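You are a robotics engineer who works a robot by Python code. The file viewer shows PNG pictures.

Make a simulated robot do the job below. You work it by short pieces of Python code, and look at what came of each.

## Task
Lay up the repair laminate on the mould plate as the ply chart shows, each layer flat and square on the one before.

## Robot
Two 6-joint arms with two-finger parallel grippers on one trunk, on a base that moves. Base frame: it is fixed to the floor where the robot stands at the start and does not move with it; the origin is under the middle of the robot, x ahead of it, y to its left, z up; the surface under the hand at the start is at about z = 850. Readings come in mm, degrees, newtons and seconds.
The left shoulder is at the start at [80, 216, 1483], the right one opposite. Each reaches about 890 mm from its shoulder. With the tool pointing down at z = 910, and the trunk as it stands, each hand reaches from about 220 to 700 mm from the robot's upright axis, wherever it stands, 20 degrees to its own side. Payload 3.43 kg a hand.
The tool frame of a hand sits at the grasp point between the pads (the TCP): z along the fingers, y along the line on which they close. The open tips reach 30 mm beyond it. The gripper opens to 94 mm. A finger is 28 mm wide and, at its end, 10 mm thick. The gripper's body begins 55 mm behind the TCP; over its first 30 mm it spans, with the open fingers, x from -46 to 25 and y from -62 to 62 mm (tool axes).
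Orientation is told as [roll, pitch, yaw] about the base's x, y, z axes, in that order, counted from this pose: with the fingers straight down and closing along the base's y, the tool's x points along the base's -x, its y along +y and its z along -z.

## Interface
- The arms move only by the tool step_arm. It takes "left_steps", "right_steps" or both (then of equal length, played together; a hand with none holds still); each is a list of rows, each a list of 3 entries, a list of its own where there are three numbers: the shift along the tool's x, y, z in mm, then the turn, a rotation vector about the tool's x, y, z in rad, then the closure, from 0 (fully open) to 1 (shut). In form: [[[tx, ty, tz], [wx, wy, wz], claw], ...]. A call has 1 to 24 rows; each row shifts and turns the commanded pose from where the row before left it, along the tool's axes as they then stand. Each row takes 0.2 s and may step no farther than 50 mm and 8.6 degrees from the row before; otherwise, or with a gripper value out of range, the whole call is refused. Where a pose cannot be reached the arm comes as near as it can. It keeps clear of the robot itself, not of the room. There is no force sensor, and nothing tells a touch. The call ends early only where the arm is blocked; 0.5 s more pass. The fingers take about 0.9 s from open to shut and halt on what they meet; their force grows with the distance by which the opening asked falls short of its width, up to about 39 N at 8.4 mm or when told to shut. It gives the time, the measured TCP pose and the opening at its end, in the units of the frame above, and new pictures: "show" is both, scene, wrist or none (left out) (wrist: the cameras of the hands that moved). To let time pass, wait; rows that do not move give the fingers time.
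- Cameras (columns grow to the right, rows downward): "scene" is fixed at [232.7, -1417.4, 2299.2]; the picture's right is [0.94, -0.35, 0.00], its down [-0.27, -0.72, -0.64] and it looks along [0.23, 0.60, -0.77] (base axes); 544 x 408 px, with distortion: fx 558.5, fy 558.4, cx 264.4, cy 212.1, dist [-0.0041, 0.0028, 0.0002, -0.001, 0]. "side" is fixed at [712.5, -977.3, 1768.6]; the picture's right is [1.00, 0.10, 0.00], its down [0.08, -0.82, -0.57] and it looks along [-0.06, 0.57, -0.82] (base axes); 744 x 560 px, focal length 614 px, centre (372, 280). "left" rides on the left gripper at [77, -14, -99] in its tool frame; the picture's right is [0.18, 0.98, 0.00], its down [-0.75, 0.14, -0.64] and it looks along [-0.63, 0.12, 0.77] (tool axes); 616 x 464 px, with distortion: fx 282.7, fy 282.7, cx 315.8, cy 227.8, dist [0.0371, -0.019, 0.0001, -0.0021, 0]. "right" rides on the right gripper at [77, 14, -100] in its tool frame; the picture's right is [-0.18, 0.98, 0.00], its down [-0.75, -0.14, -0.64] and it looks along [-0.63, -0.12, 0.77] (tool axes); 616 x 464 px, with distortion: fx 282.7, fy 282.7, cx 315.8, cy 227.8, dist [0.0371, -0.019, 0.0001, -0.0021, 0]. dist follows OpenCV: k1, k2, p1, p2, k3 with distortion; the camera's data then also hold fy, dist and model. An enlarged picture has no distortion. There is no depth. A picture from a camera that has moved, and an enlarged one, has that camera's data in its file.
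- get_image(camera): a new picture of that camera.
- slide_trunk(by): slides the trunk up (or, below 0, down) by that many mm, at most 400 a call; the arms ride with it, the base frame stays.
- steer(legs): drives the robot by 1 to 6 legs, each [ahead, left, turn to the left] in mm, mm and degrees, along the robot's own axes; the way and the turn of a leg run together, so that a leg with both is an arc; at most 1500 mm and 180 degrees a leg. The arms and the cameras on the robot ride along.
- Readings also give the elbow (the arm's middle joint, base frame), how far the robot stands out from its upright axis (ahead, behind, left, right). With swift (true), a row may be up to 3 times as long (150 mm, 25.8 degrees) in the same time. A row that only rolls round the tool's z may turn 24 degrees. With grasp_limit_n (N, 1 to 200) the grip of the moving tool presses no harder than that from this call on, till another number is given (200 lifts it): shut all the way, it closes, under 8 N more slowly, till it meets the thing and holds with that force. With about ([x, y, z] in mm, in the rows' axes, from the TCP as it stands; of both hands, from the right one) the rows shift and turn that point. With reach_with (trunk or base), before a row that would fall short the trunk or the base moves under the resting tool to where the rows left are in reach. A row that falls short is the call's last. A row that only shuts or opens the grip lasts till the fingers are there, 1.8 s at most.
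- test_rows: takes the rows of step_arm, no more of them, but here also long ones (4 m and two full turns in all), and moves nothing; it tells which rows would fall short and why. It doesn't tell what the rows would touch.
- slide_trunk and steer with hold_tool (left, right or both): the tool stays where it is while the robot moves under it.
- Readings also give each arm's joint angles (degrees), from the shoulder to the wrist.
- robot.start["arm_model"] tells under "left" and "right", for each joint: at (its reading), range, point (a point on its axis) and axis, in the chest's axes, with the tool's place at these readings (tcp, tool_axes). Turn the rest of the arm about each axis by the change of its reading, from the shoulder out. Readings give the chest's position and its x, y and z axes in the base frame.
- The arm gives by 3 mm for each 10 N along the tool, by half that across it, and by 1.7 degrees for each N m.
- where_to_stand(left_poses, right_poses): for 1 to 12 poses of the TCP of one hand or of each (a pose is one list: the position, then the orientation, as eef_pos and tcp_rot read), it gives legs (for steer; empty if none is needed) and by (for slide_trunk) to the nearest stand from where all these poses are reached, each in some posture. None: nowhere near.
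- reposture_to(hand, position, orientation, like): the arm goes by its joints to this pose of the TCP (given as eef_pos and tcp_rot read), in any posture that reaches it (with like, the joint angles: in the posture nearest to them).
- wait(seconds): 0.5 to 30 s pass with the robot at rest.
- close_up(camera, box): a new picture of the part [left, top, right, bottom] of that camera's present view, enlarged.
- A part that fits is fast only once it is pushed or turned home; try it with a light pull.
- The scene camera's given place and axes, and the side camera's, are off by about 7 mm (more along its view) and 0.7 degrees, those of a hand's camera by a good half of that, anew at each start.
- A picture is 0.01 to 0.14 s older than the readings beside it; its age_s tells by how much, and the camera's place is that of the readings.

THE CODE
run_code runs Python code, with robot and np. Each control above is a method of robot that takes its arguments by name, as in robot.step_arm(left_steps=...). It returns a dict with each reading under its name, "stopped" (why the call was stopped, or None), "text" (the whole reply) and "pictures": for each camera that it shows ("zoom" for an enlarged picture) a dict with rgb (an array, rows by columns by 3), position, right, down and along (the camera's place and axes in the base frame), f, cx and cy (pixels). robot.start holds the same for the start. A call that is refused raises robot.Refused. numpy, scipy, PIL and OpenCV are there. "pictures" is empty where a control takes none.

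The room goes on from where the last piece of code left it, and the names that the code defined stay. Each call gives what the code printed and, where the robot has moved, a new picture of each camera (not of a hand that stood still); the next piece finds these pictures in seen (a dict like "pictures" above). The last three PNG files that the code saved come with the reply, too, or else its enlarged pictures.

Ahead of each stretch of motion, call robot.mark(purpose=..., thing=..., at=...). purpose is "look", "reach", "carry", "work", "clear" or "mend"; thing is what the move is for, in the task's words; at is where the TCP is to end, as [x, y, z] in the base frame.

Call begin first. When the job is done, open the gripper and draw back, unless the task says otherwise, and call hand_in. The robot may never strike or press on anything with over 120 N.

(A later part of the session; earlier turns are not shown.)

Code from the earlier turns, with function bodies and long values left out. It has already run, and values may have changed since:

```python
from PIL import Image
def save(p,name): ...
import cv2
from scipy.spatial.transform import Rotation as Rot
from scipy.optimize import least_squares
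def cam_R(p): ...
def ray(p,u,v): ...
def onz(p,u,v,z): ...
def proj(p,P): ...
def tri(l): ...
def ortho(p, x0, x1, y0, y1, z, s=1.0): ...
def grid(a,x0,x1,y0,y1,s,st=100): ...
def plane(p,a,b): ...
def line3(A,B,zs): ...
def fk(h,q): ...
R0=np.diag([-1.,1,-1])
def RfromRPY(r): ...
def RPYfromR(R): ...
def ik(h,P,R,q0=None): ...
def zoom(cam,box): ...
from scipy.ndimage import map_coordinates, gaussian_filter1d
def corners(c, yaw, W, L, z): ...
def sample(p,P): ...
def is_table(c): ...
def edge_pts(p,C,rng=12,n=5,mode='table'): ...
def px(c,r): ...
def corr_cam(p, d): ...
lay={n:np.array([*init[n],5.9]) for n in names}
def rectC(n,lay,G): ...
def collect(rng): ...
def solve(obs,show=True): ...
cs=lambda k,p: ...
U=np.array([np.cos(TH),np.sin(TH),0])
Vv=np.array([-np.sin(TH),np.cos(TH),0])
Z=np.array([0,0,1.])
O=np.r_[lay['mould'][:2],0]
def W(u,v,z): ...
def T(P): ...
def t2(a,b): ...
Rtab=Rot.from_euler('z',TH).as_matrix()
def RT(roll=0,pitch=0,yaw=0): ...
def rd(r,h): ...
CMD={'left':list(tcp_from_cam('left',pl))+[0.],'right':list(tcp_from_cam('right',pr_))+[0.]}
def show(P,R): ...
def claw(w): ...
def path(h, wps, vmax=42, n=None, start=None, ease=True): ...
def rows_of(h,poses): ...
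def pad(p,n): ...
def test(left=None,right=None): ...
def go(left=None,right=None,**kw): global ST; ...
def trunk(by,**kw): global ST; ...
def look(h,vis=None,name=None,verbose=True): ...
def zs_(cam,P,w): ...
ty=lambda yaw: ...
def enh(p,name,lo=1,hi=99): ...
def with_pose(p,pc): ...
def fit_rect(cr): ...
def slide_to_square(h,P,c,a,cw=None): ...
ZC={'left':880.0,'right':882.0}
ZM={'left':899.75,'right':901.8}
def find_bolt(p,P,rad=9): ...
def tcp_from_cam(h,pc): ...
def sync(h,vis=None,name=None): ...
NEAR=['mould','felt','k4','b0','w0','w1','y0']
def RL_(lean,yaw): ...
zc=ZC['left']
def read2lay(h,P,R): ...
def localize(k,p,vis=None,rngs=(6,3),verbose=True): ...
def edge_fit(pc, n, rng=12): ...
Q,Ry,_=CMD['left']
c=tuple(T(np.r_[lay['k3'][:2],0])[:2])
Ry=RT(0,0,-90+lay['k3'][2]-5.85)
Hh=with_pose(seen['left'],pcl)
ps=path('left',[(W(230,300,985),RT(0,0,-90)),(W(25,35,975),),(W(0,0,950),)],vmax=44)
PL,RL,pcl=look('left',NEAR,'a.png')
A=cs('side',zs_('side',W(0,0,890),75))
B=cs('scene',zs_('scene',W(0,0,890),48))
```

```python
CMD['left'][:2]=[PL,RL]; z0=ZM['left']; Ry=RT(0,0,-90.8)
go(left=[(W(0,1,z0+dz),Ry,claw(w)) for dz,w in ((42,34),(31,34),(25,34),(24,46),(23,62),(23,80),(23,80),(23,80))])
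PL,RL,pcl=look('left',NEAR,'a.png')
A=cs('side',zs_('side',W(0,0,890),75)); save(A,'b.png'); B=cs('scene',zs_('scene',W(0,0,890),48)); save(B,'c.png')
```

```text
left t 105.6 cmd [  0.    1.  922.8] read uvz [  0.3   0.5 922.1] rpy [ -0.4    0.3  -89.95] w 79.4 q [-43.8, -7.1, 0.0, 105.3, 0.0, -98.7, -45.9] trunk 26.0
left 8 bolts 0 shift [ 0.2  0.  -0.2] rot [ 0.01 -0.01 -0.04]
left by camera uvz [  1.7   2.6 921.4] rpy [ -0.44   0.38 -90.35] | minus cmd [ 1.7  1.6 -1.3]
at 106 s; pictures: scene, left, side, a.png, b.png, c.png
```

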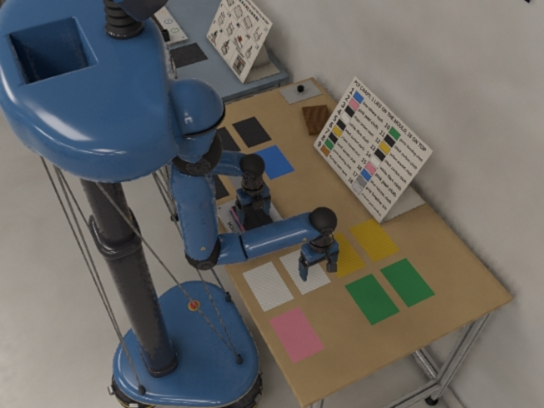

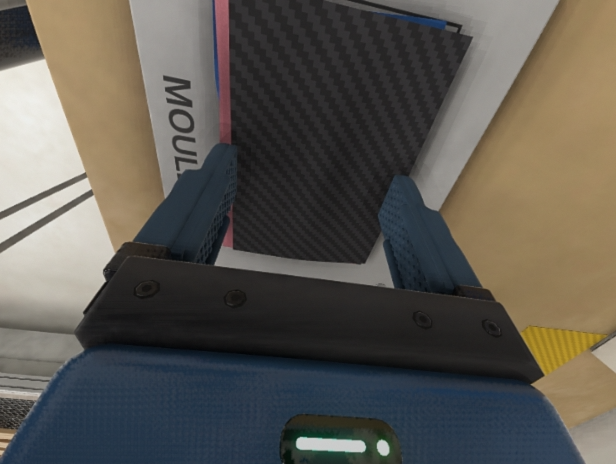

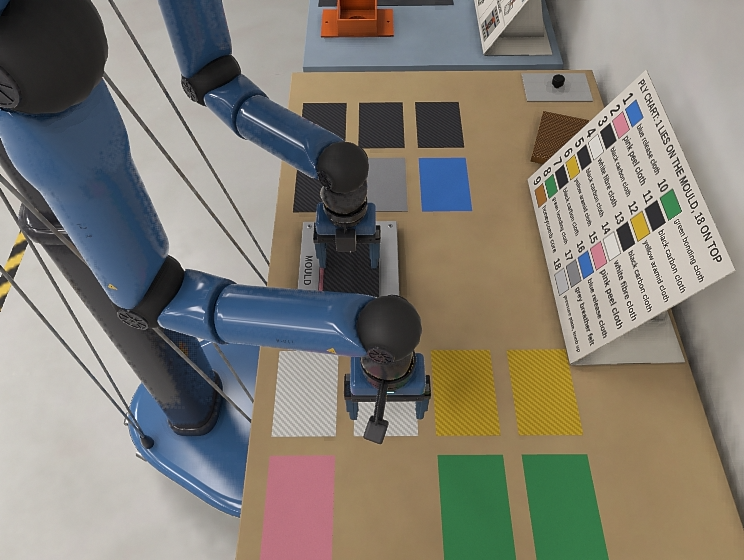

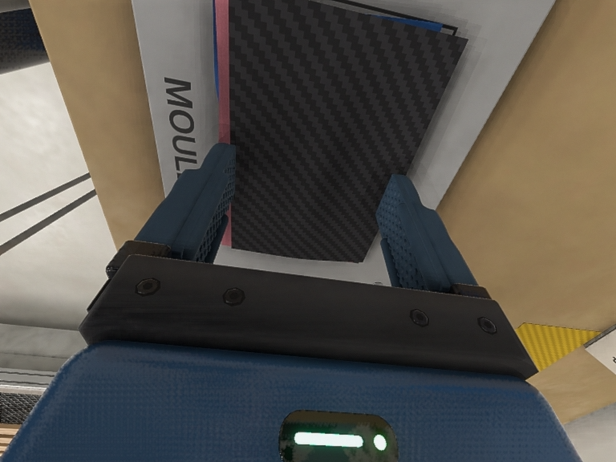

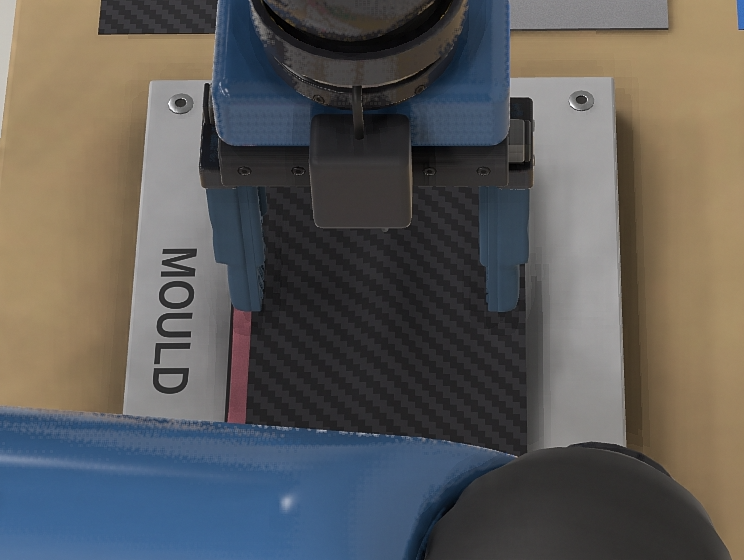

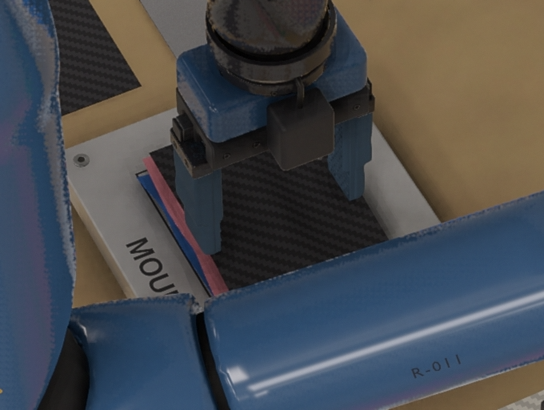

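```python
def RP_(tilt,yaw): return Rtab@Rot.from_euler('y',tilt,degrees=True).as_matrix()@Rot.from_euler('z',yaw,degrees=True).as_matrix()@R0
robot.mark(purpose='work',thing='black carbon cloth',at=[float(x) for x in W(8,0,916)])
CMD['left'][:2]=[PL,RL]
go(left=[(W(u,1,z0+dz),RP_(t,-90),0.) for u,dz,t in ((3,28,2),(11,31,6),(19,28,10),(20,20,12),(19,16.5,12),(14,16.5,12),(10,16.5,12),(8,16.5,12),(8,16.5,12))])
PL,RL,pcl=look('left',NEAR,'a.png')
A=cs('side',zs_('side',W(0,0,890),75)); save(A,'b.png'); B=cs('scene',zs_('scene',W(0,0,890),48)); save(B,'c.png')
```

```text
left t 107.5 cmd [  8.    1.  916.2] read uvz [  6.   -0.8 917.8] rpy [-11.8   -0.2  -89.85] w 93.6 q [-38.6, -1.7, 0.0, 98.1, 7.7, -105.3, -49.6] trunk 26.0
few points 4
left by camera uvz [  5.6  -0.9 916.3] rpy [-11.73  -0.18 -90.22] | minus cmd [-2.4 -1.9  0. ]
at 108 s; pictures: scene, left, side, a.png, b.png, c.png
```

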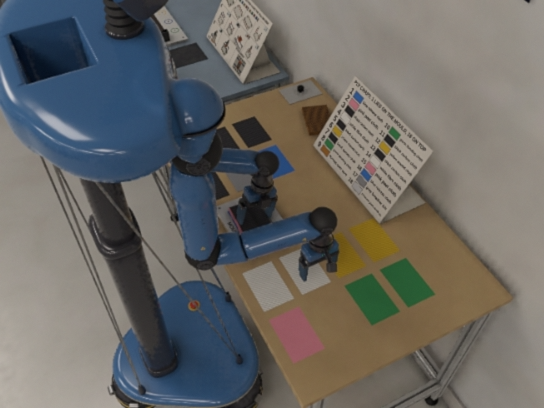

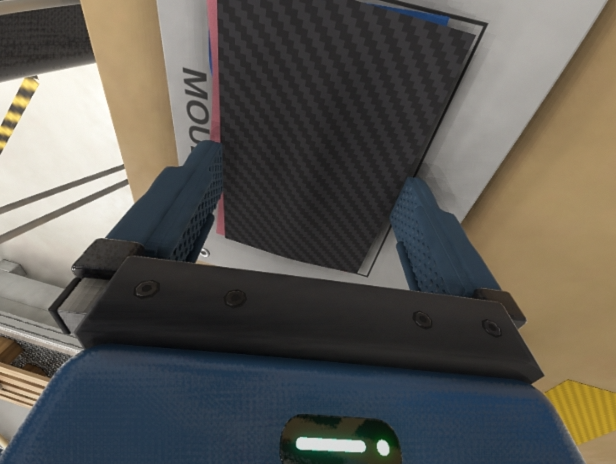

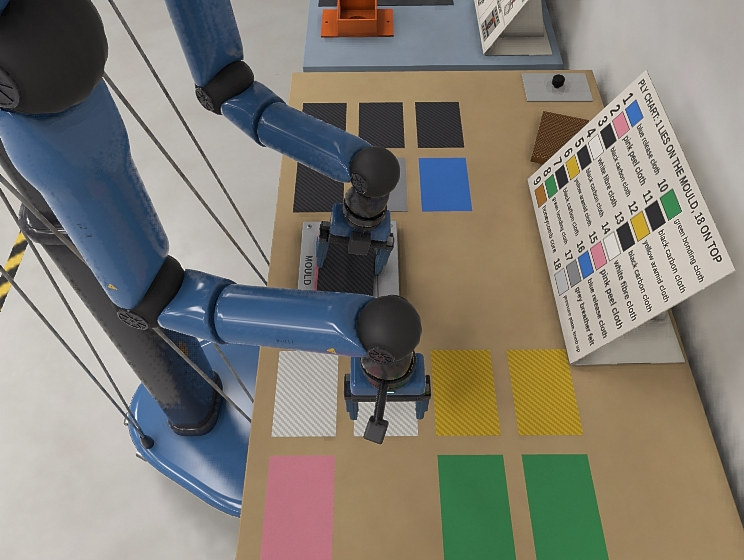

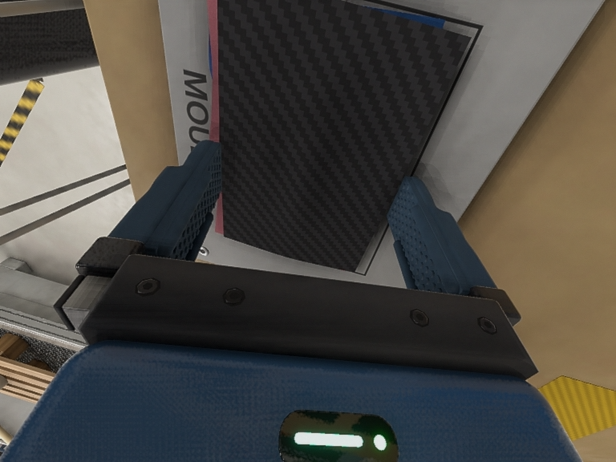

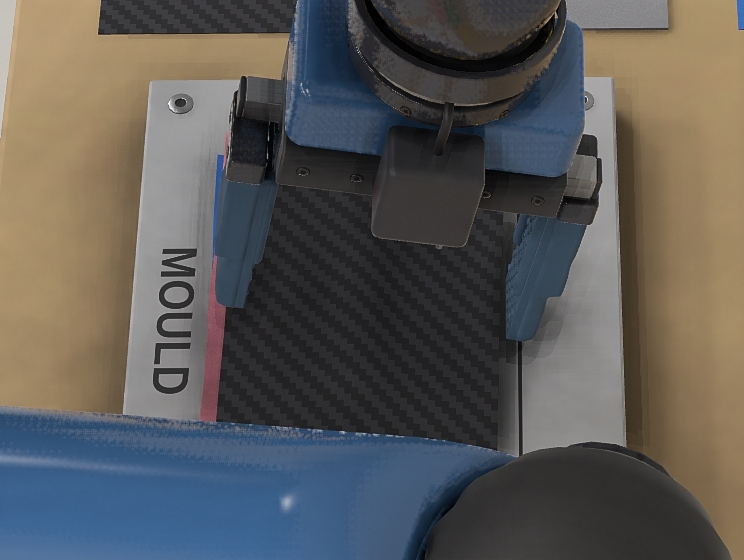

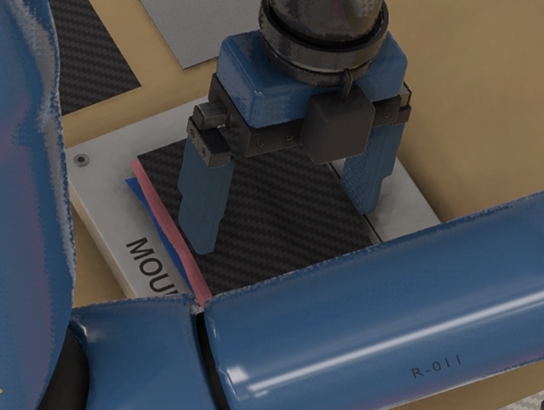

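```python
robot.mark(purpose='mend',thing='black carbon cloth',at=[float(x) for x in W(-9,-6,917)])
print('pink near edge',T(onz(A,213,280,887)).round(1),T(onz(A,200,418,873)).round(1),'black far',T(onz(A,503,245,882)).round(1),T(onz(A,497,445,876)).round(1),'blue near left',T(onz(A,217,155,870)).round(1))
CMD['left'][:2]=[PL,RL]
go(left=[(W(u,v,z0+dz),RP_(t,-90),0.) for u,v,dz,t in ((9,0,22,11),(7,-1,36,6),(-5,-3,39,0),(-17,-5,36,-6),(-23,-6,27,-11),(-22,-6,17.5,-12),(-17,-6,17.5,-12),(-13,-6,17.5,-12),(-10.5,-6,17.5,-12),(-10.5,-6,17.5,-12))])
PL,RL,pcl=look('left',NEAR,'a.png')
A=cs('side',zs_('side',W(0,0,890),75)); save(A,'b.png'); B=cs('scene',zs_('scene',W(0,0,890),48)); save(B,'c.png')
```

```text
pink near edge [-58.1   3.3 887. ] [-61.4 -47.3 873. ] black far [ 46.7  22.  882. ] [ 44.2 -61.6 876. ] blue near left [-61.6  74.8 870. ]
left t 109.8 cmd [-10.5  -6.  917.2] read uvz [-10.1  -5.9 919. ] rpy [ 11.9   -0.3  -89.35] w 93.6 q [-52.1, -12.1, 0.0, 108.3, -9.2, -88.9, -37.5] trunk 26.0
left 12 bolts 1 shift [-0.4 -1.3  2. ] rot [ 0.05 -0.04 -0.22]
left by camera uvz [ -8.7  -5.9 916.7] rpy [ 11.82  -0.23 -90.01] | minus cmd [ 1.8  0.1 -0.5]
at 110 s; pictures: scene, left, side, a.png, b.png, c.png
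```

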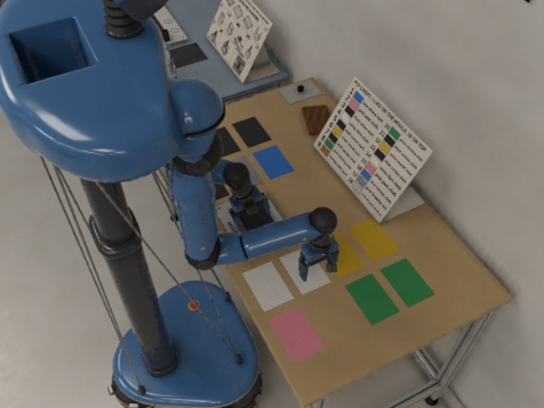

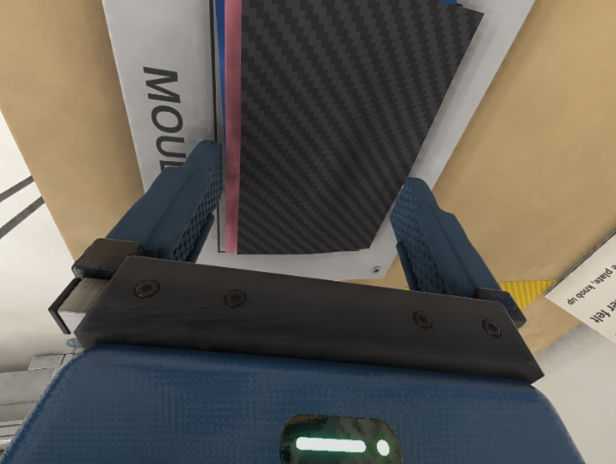

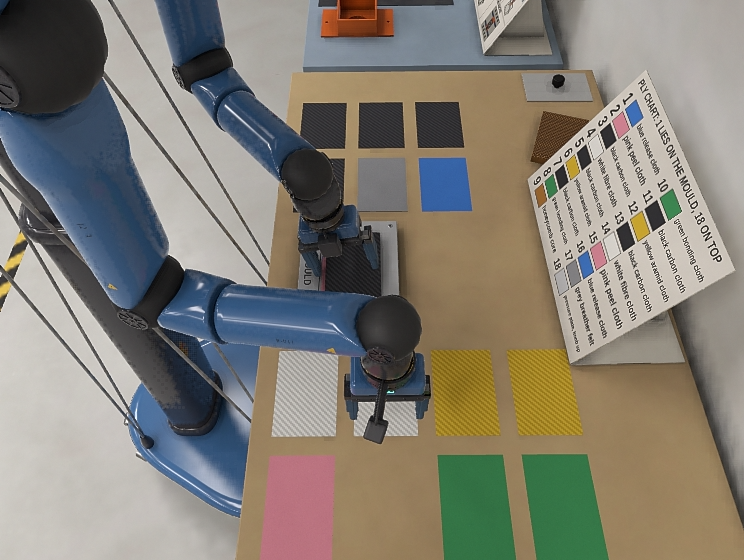

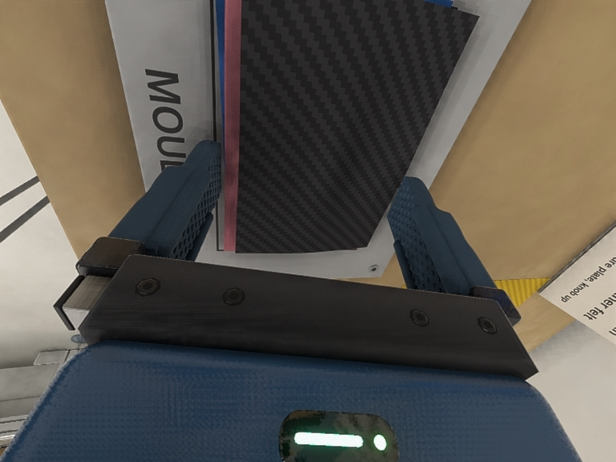

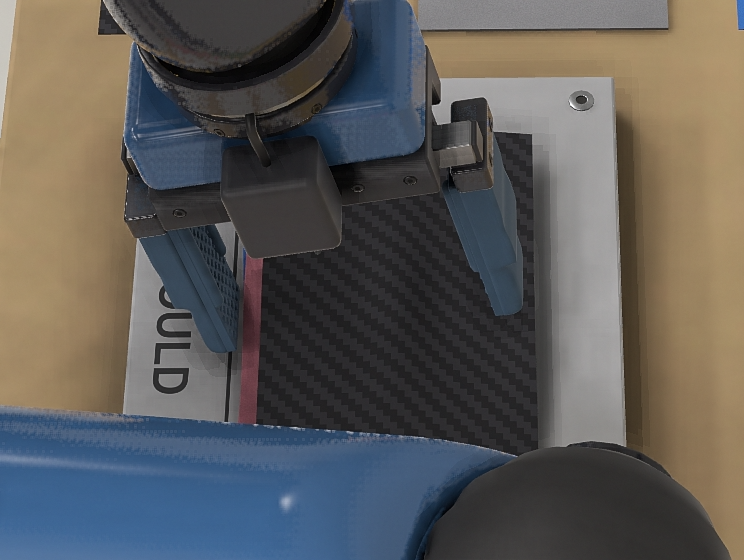

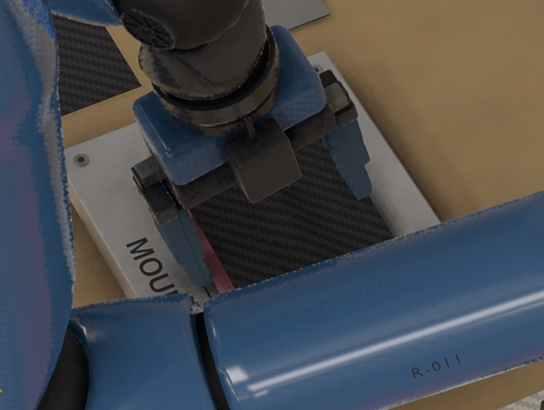

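```python
YAW={'left':-90,'right':90}
def cen(n): return tuple(T(np.r_[lay[n][:2],0])[:2])
def pinch_rows(h,n,wg=34,w0=79,press=3.5,dz0=0):
    c=cen(n); Ry=RT(0,0,YAW[h]+lay[n][2]-5.85); zc=ZC[h]+dz0
    return [(W(*c,zc+dz),Ry,claw(w)) for dz,w in ((3,w0),(-2,w0),(-press,w0),(-press+.1,w0-10),(-press+.3,w0-22),(-press+.6,wg+11),(-press+.6,wg))]
def lift_rows(h,last):
    Q,R,c_=last; return [(Q+dz*Z,R,c_) for dz in (3.5,8,16,28)]
CMD['left'][:2]=[PL,RL]
sync('right',['w0','w1','y0','y1','g0','p0'])
robot.mark(purpose='reach',thing='white fibre cloth',at=[float(x) for x in W(*cen('w1'),882)])
pl_=[(W(u,v,z0+dz),RP_(t,-90),0.) for u,v,dz,t in ((-14,-6,22,-12),(-14,-3,38,-9),(-8,10,58,-4),(0,28,72,0),(3,35,76,0))]
pr2=path('right',[(W(63,-245,930),RT(0,0,90),claw(79)),(W(*cen('w1'),895),)],vmax=36); pr2+=pinch_rows('right','w1')
test(pl_,pr2); go(pl_,pr2)
PL,RL,pcl=look('left',NEAR,'a.png'); PR,RR_,pcr=look('right',['w0','y0','y1','g0','p0'],'b.png')
A=cs('side',zs_('side',W(0,0,880),75)); save(A,'c.png'); B=cs('scene',zs_('scene',W(0,0,880),48))
```

```text
right 73 bolts 0 shift [ 0.7 -0.8 -0. ] rot [-0.04 -0.1   0.1 ]
right by camera uvz [  63.1 -296.5  959.5] rpy [ 0.03  0.39 90.29] | minus cmd [ 0.1  3.5 -0.5]
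every row is in reach
left t 118.2 cmd [  3.   35.  975.8] read uvz [ -1.2  34.1 976.7] rpy [  0.3    0.   -89.35] w 93.6 q [-38.9, -10.1, 0.0, 118.0, 0.0, -107.7, -50.5] trunk 26.0
right t 118.2 cmd [  63.  -230.2  879.1] read uvz [  64.5 -227.6  880.5] rpy [-0.4   0.   90.35] w 32.0 q [2.2, -10.4, 0.0, 101.1, -0.1, -90.4, -92.8] trunk 26.0
left 30 bolts 2 shift [ 1.3 -0.7 -0.3] rot [-0.11  0.01 -0.2 ]
left by camera uvz [  1.4  35.3 975.5] rpy [  0.13  -0.25 -90.01] | minus cmd [-1.6  0.3 -0.2]
right 28 bolts 0 shift [ 0.2 -1.2  0.8] rot [ 0.06 -0.05  0.06]
right by camera uvz [  64.1 -229.4  882. ] rpy [-0.26  0.12 90.05] | minus cmd [1.  0.8 2.9]
at 118 s; pictures: scene, right, left, side, a.png, b.png, c.png
```

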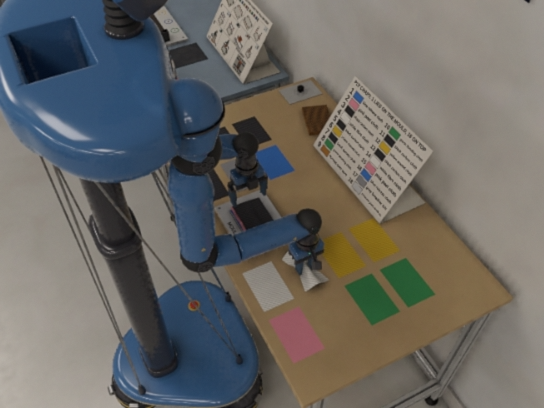

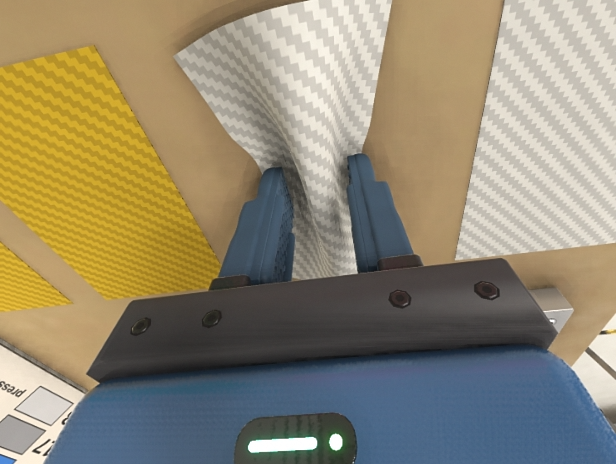

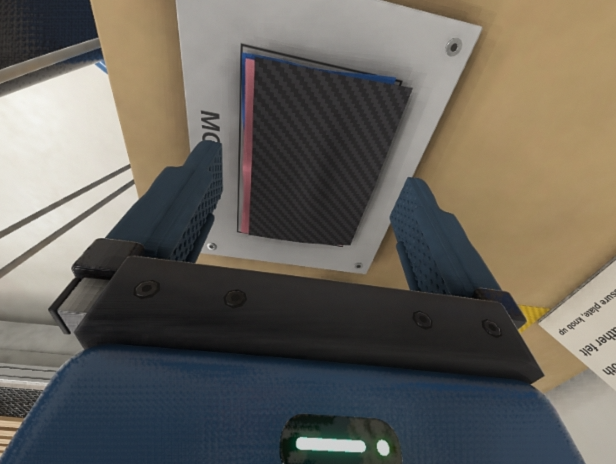

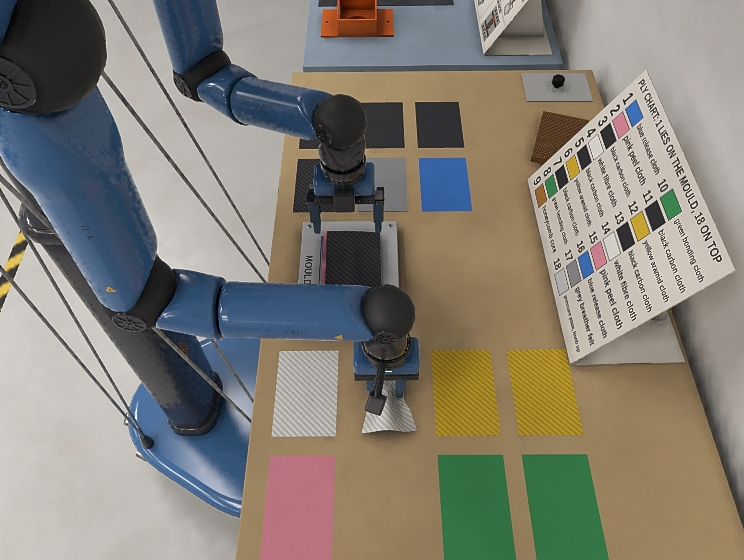

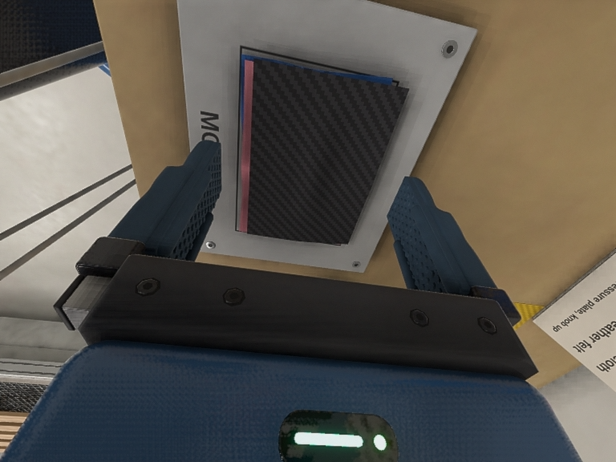

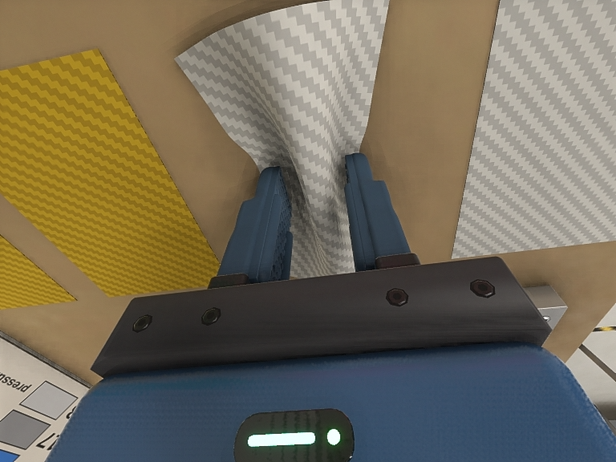

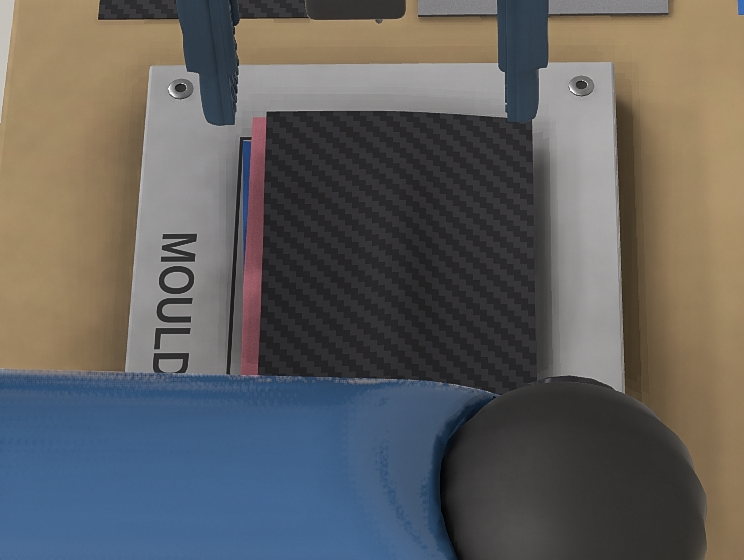

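```python
def ply_pts(x,s):
    # x: 8 control points (corners and mid-edges) x 3 in table frame; returns [4 edges][len(s)] points
    X=x.reshape(8,3); out=[]
    for e in range(4):
        a,m,b=X[2*e],X[2*e+1],X[(2*e+2)%8]; t=np.array(s)[:,None]
        out.append(a*(1-t)*(1-2*t)+m*4*t*(1-t)+b*t*(2*t-1))
    return np.array(out)
REF=np.array([(-50,-75),(0,-75),(50,-75),(50,0),(50,75),(0,75),(-50,75),(-50,0.)])
def Wv(X): X=np.array(X,float); return O+X[...,0:1]*U+X[...,1:2]*Vv+X[...,2:3]*Z
def classify(col,kind):
    r,g,b=[col[...,i].astype(float) for i in range(3)]; m=(r+g+b)/3+1e-6; sat=(np.max(col,-1)-np.min(col,-1))/m
    if kind=='k': return (m<78)&(sat<0.33)&(b<r*1.25+3)
    if kind=='p': return (r>g*1.3)&(b>g*0.98)&(r>70)
    if kind=='y': return (r>b*2.6)&(g>b*2.0)&(g>r*.66)&(r>70)
    if kind=='g': return (g>r*1.5)&(g>b*1.2)
    if kind=='b': return (b>r*2.1)&(b>g*1.38)&(b>70)
    if kind=='w': return (sat<0.2)&(m>110)&(r>b*1.035)
    if kind=='f': return (sat<0.16)&(m>60)&(m<135)
    if kind=='c': return (r>g*1.22)&(g>b*1.05)&(r<190)&(b<r*.6+8)
def fit_top(pics,kind,c0,z0,yaw0=0,name='t.png',rngs=(11,6,3.5),flat=1.):
    a=np.radians(yaw0); Rz=np.array([[np.cos(a),-np.sin(a)],[np.sin(a),np.cos(a)]])
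    x=np.c_[REF@Rz.T+c0,np.full(8,float(z0))].ravel(); s=np.linspace(.05,.95,10); x00=x.copy()
    for rng in rngs:
        Pts=ply_pts(x,s); Tg=ply_pts(x,s+.01)-Pts; Tg/=np.linalg.norm(Tg,axis=2)[...,None]; ob=[]; ts=np.arange(-rng-4,rng+4.01,.25)
        for ci,p in enumerate(pics):
            for e in range(4):
                for i in range(len(s)):
                    d=Tg[e,i]; n=np.array([d[1],-d[0],0]); n/=np.linalg.norm(n)
                    Pq=Pts[e,i]+ts[:,None,None]*n+np.linspace(-2.5,2.5,7)[None,:,None]*d
                    col,ok=sample(p,Wv(Pq))
                    if not ok.all(): continue
                    pr=col.mean(1); m=classify(pr,kind).astype(float)
                    if m[:12].mean()<.8: continue
                    k=np.where((m[1:]<.5)&(m[:-1]>.5))[0]; k=[j for j in k if m[j+1:j+6].sum()==0 and j>10 and j<len(ts)-10]
                    if not k: continue
                    j=k[0]; g=np.linalg.norm(gaussian_filter1d(pr,1.5,axis=0,order=1),axis=1); j=j-4+g[j-4:j+6].argmax()
                    o=pr[min(j+7,len(ts)-1)]
                    if o[2]>o[0]*1.25 and o[2]<o[1]*1.36 and o[1]>o[0]*1.12: continue   # the robot's own paint
                    Q=Wv(Pts[e,i]+ts[j]*n); r_=Q-p['position']; N=np.cross(r_,d[0]*U+d[1]*Vv+d[2]*Z); N/=np.linalg.norm(N)
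                    ob.append((ci,e,i,N,Q))
        ee=np.array([o[1] for o in ob]);ii=np.array([o[2] for o in ob]);NN=np.array([o[3] for o in ob]);QQ=np.array([o[4] for o in ob])
        def f(x):
            X=x.reshape(8,3); r=np.einsum('ni,ni->n',NN,Wv(ply_pts(x,s)[ee,ii])-QQ)/.4
            c=X[:,:2].mean(0); d=X[:,:2]-c; a=np.arctan2((REF[:,0]*d[:,1]-REF[:,1]*d[:,0]).sum(),(REF*d).sum())
            Rz=np.array([[np.cos(a),-np.sin(a)],[np.sin(a),np.cos(a)]])
            return np.r_[np.sign(r)*np.sqrt(2*np.log1p(r*r/2)),((d-.995*REF@Rz.T)/.7).ravel(),(X[:,2]-X[:,2].mean())/(5*flat),(x-x00)/40]
        x=least_squares(f,x).x
    X=x.reshape(8,3); c,a=fit_rect(X[::2,:2])
    print('top',kind,'centre',c.round(1),'yaw %.1f'%a,'n',[sum(o[0]==i for o in ob) for i in range(len(pics))],'height above mould: corners nr,fr,fl,nl',(X[::2,2]-867).round(1),'mid r,far,l,near',(X[1::2,2]-867).round(1))
    ims=[]
    for p in pics:
        im=np.ascontiguousarray(p['rgb']).copy()
        for q in proj(p,Wv(ply_pts(x,np.linspace(0,1,9))).reshape(-1,3)): cv2.circle(im,(int(q[0]),int(q[1])),2,(255,0,0),-1)
        ims.append(cv2.resize(im,(int(im.shape[1]*464/im.shape[0]),464)))
    Image.fromarray(np.hstack(ims)).save(name)
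    return c,a,X
def hz(h,pc,P,w=110):
    c=np.clip(proj(pc,P)[0],[w*1.33,w],[616-w*1.33,464-w]); return with_pose(zoom(h,[c[0]-w*1.33,c[1]-w,c[0]+w*1.33,c[1]+w]),pc)
Hh=hz('left',pcl,W(0,10,880),135)
c3,a3,X3=fit_top([Hh,A,B],'k',np.array([8,0.]),884)
```

```text
top k centre [8.5 2.5] yaw 0.4 n [39, 25, 22] height above mould: corners nr,fr,fl,nl [ 8.2  4.1 10.7 17.2] mid r,far,l,near [ 9.  15.9 16.2 14.9]
at 118 s; pictures: t.png
```

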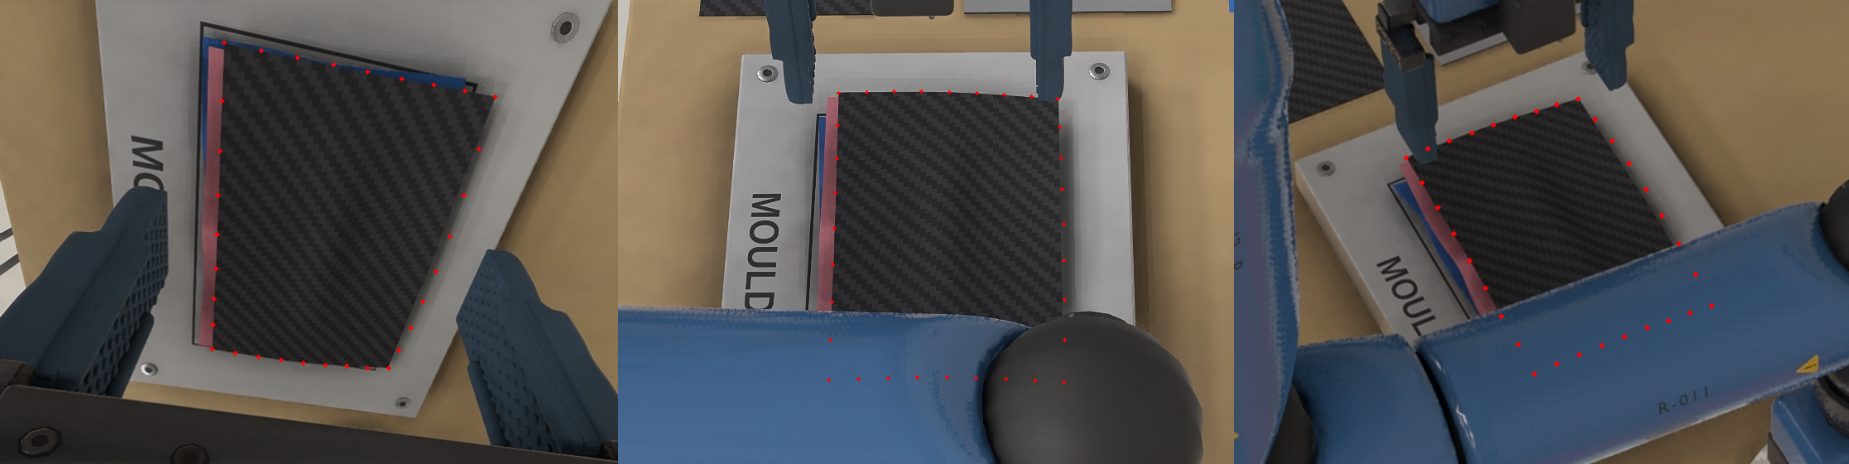

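```python
CMD['left'][:2]=[PL,RL]; CMD['right'][0]=CMD['right'][0]+(PR-CMD['right'][0])*np.array([1,1,0])
del lay['w1']
robot.mark(purpose='carry',thing='white fibre cloth',at=[float(x) for x in W(5,1.5,923)])
pr2=lift_rows('right',CMD['right']); pr2+=path('right',[(W(52,-195,952),RT(0,0,90)),(W(12,-35,962),),(W(5,1.5,943),)],start=pr2[-1],vmax=40,ease=True)
pl_=path('left',[(W(120,290,965),RT(0,0,-90),claw(79)),(W(*cen('k2'),905),)],vmax=44)
test(pl_,pr2); go(pl_,pr2)
PR,RR_,pcr=look('right',NEAR,'a.png')
A=cs('side',zs_('side',W(0,0,890),75)); save(A,'b.png'); B=cs('scene',zs_('scene',W(0,0,890),48)); save(B,'c.png')
```

```text
every row is in reach
left t 121.3 cmd [191.3 410.1 905. ] read uvz [188.9 413.6 909.3] rpy [ -0.1    0.4  -89.45] w 79.2 q [25.6, 16.3, 0.0, 74.7, -0.5, -91.0, -114.9] trunk 26.0
right t 121.3 cmd [  5.    1.5 943. ] read uvz [  5.7   3.6 939.3] rpy [ 0.1  -0.2  90.35] w 34.2 q [-43.8, -6.0, 0.0, 107.6, 0.2, -101.6, -46.8] trunk 26.0
right 16 bolts 1 shift [-0.6  0.3  1.3] rot [-0.05  0.02 -0.02]
right by camera uvz [  6.4   2.1 942.1] rpy [ 0.1  -0.02 89.94] | minus cmd [ 1.4  0.6 -0.9]
at 121 s; pictures: scene, right, left, side, a.png, b.png, c.png
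```

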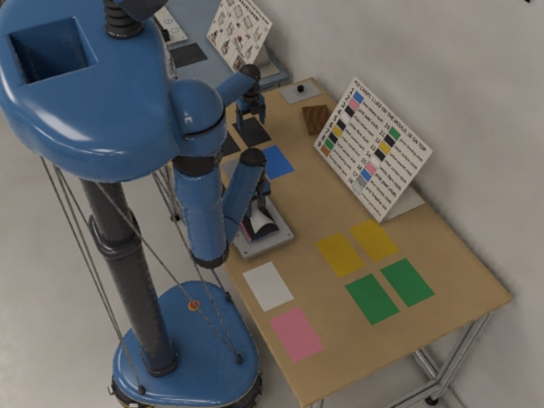

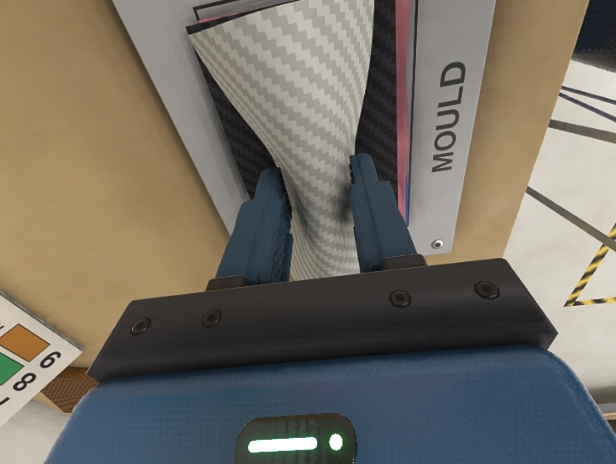

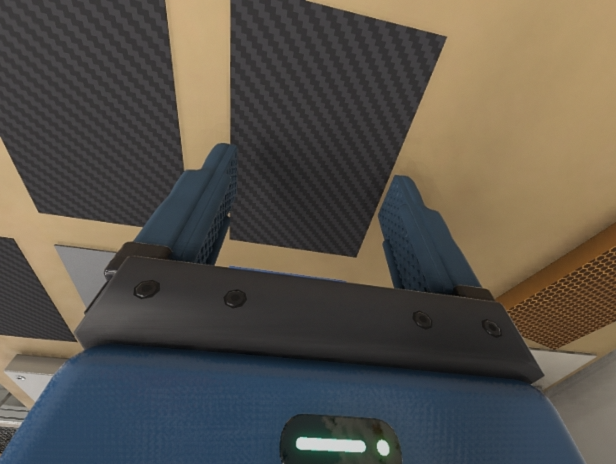

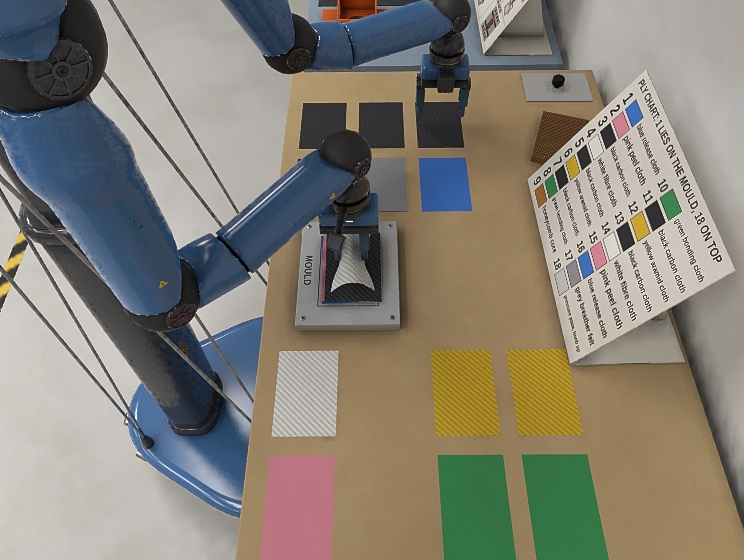

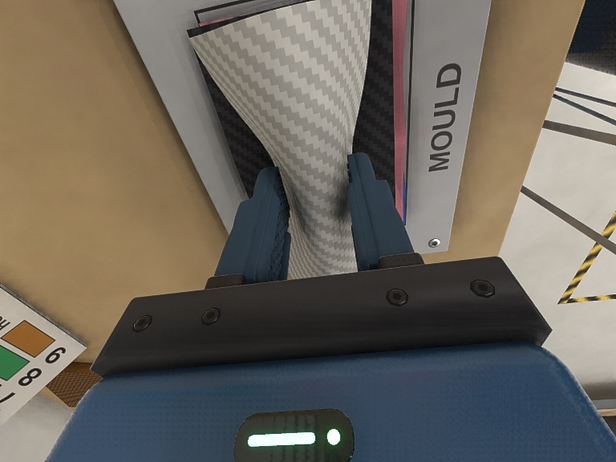

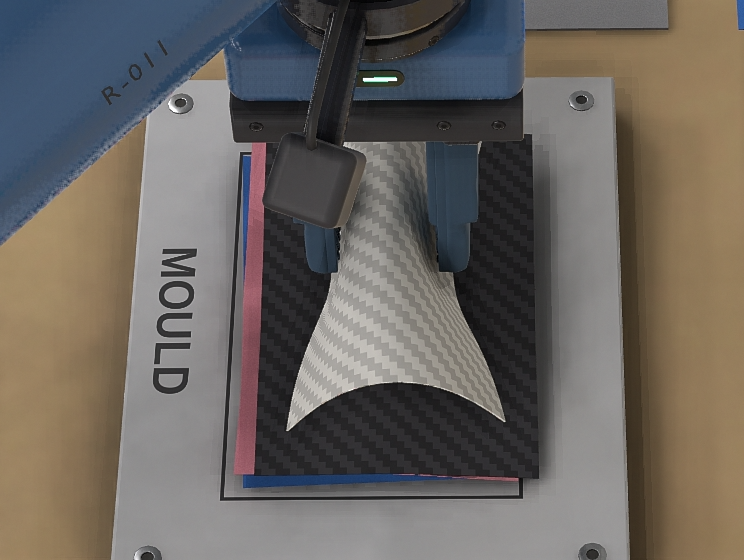

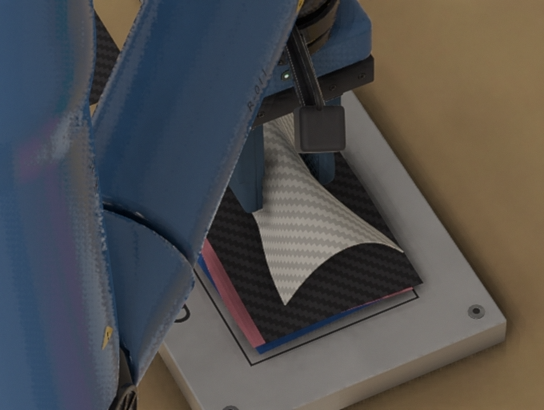

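```python
nr=T(tri([(A,288,431),(B,284,305)]))-T(PR); fr=T(tri([(A,505,421),(B,404,252)]))-T(PR); print(nr.round(1),fr.round(1))
ya=np.degrees(np.arctan2((nr[0]+fr[0])/2,72)); print('yaw in hand',ya)
CMD['right'][:2]=[PR,RR_]
def release_rows(h,c,yaw,zt,wg=34):
    z0=ZM[h]; Ry=RT(0,0,YAW[h]+yaw)
    return [(W(*c,z0+zt+dz),Ry,claw(w)) for dz,w in ((9,wg),(3,wg),(0.3,wg),(0,wg),(0,80))]
go(right=release_rows('right',(5,1.5),0.4-0.7*ya,21))
PR,RR_,pcr=look('right',NEAR,'a.png')
A=cs('side',zs_('side',W(0,0,880),75)); B=cs('scene',zs_('scene',W(0,0,880),48))
c4,a4,X4=fit_top([pcr,A,B],'w',np.array([5,1.5]),884)
```

```text
[-34.  -71.9 -43.6] [ 40.7 -72.2 -38.5]
yaw in hand 2.64836700098928
right t 123.2 cmd [  5.    1.5 922.8] read uvz [  1.8   1.4 923. ] rpy [-0.3   0.1  88.85] w 79.6 q [-44.1, -6.8, 0.0, 105.1, -0.2, -98.1, -45.0] trunk 26.0
right 8 bolts 0 shift [-0.3 -0.1  0.2] rot [-0.01  0.01  0.02]
right by camera uvz [  3.5   0.9 923.3] rpy [-0.23  0.1  88.45] | minus cmd [-1.5 -0.6  0.5]
top w centre [12.5 -1.1] yaw -0.1 n [26, 20, 17] height above mould: corners nr,fr,fl,nl [ 7.7  2.3  8.7 17.3] mid r,far,l,near [ 6.7  6.6 15.6 12.9]
at 123 s; pictures: scene, right, side, a.png, t.png
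```

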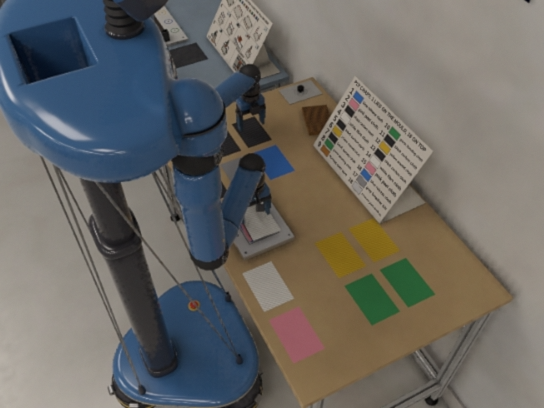

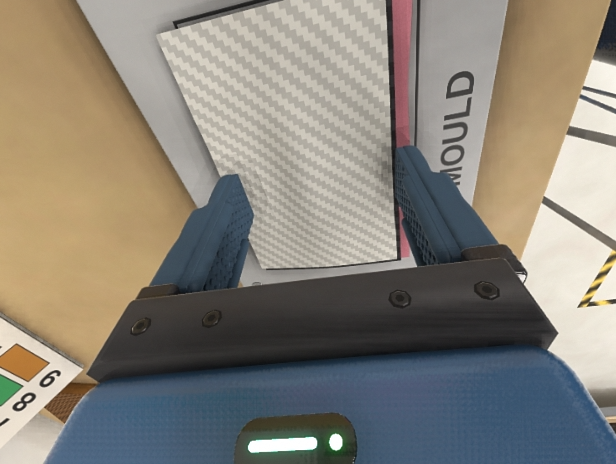

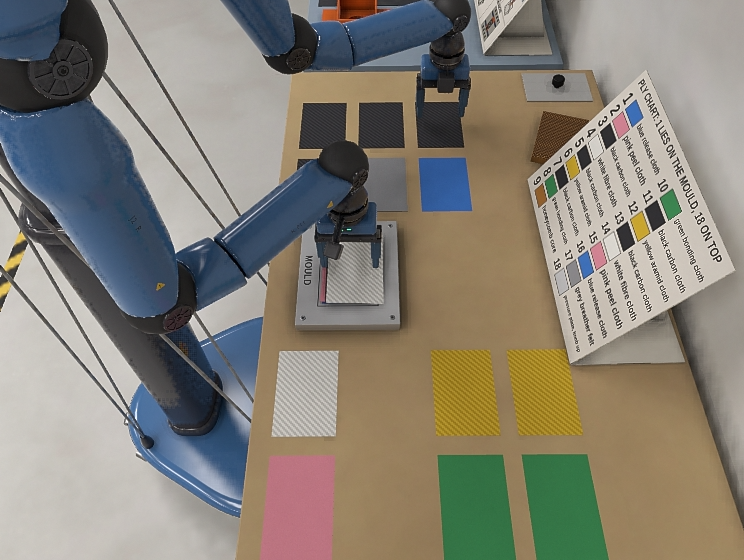

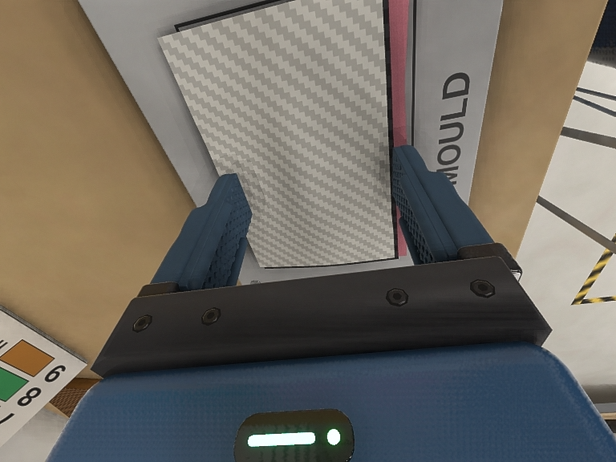

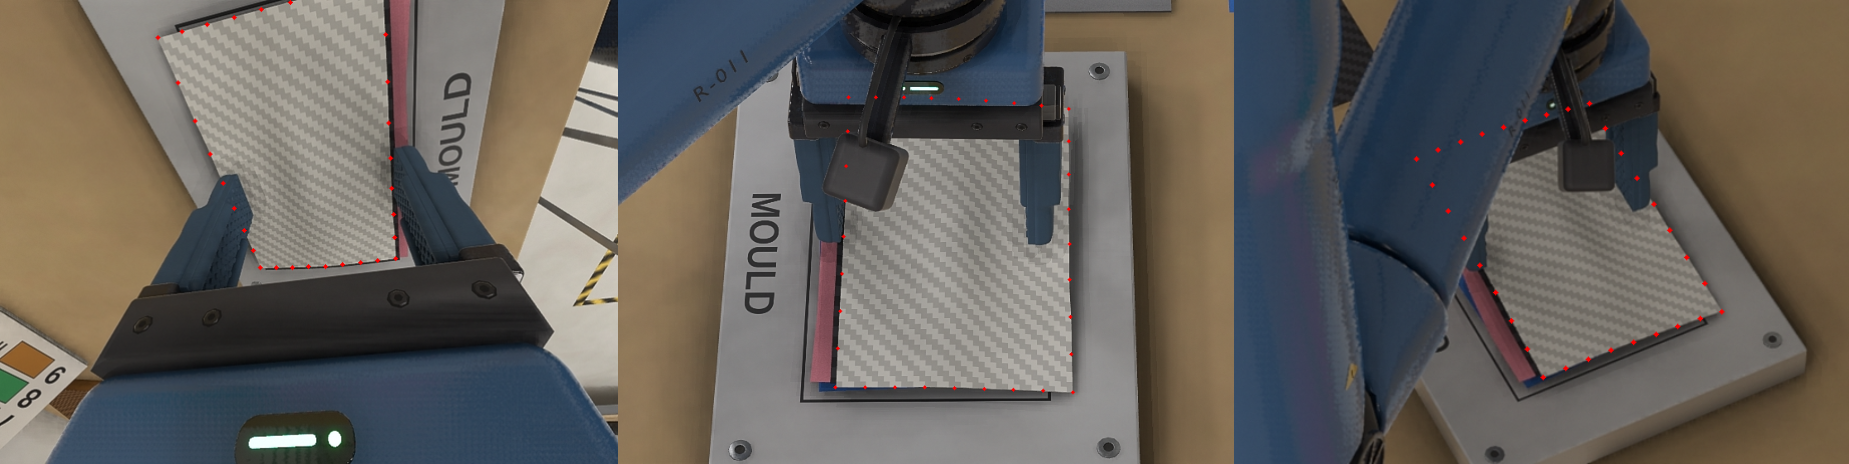

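```python
CMD['right'][:2]=[PR,RR_]; sync('left',['k2','k1','b0','felt'])
robot.mark(purpose='mend',thing='white fibre cloth',at=[float(x) for x in W(75,0,902)])
pr2=path('right',[(W(-10,0,941),RT(0,0,90),claw(70)),(W(-70,0,938),None,claw(30)),(W(-80,0,920),),(W(-80,0,ZM['right']+2.5),)],vmax=26)
pl_=path('left',[(W(175,340,945),RT(0,0,-90),claw(60)),(W(110,40,945),None,claw(30)),(W(97,0,920),),(W(96,0,ZM['left']+4),)],vmax=44)
test(pl_,pr2); go(pl_,pr2)
PL,RL,pcl=look('left',NEAR,'a.png'); PR,RR_,pcr=look('right',NEAR,'b.png')
A=cs('side',zs_('side',W(0,0,880),75)); save(A,'c.png')
```

```text
left 24 bolts 0 shift [-0.3  0.8 -1.5] rot [ 0.03 -0.03 -0.14]
left by camera uvz [192.  411.7 907.8] rpy [ -0.21   0.47 -89.97] | minus cmd [0.7 1.7 2.8]
every row is in reach
left t 126.7 cmd [ 96.   -0.  903.8] read uvz [ 95.4  -2.5 904.3] rpy [  0.3    0.   -89.35] w 30.3 q [-34.4, 4.5, 0.0, 89.4, -0.2, -93.6, -54.8] trunk 26.0
right t 126.7 cmd [-80.   -0.  904.3] read uvz [-80.8   0.  904.7] rpy [ 0.1   0.   90.35] w 30.5 q [-56.5, -15.4, 0.0, 109.5, 0.2, -94.0, -34.1] trunk 26.0
left 6 bolts 1 shift [ 0.8 -0.2 -0.2] rot [-0.03 -0.06 -0.01]
left by camera uvz [ 97.4  -2.4 903. ] rpy [  0.34  -0.05 -89.82] | minus cmd [ 1.4 -2.4 -0.7]
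right 9 bolts 0 shift [ 0.  -0.1  0.1] rot [ 0.01 -0.04 -0.  ]
right by camera uvz [-80.2   0.1 904.7] rpy [ 0.13 -0.15 89.98] | minus cmd [-0.2  0.1  0.4]
at 127 s; pictures: scene, right, left, side, a.png, b.png, c.png
```

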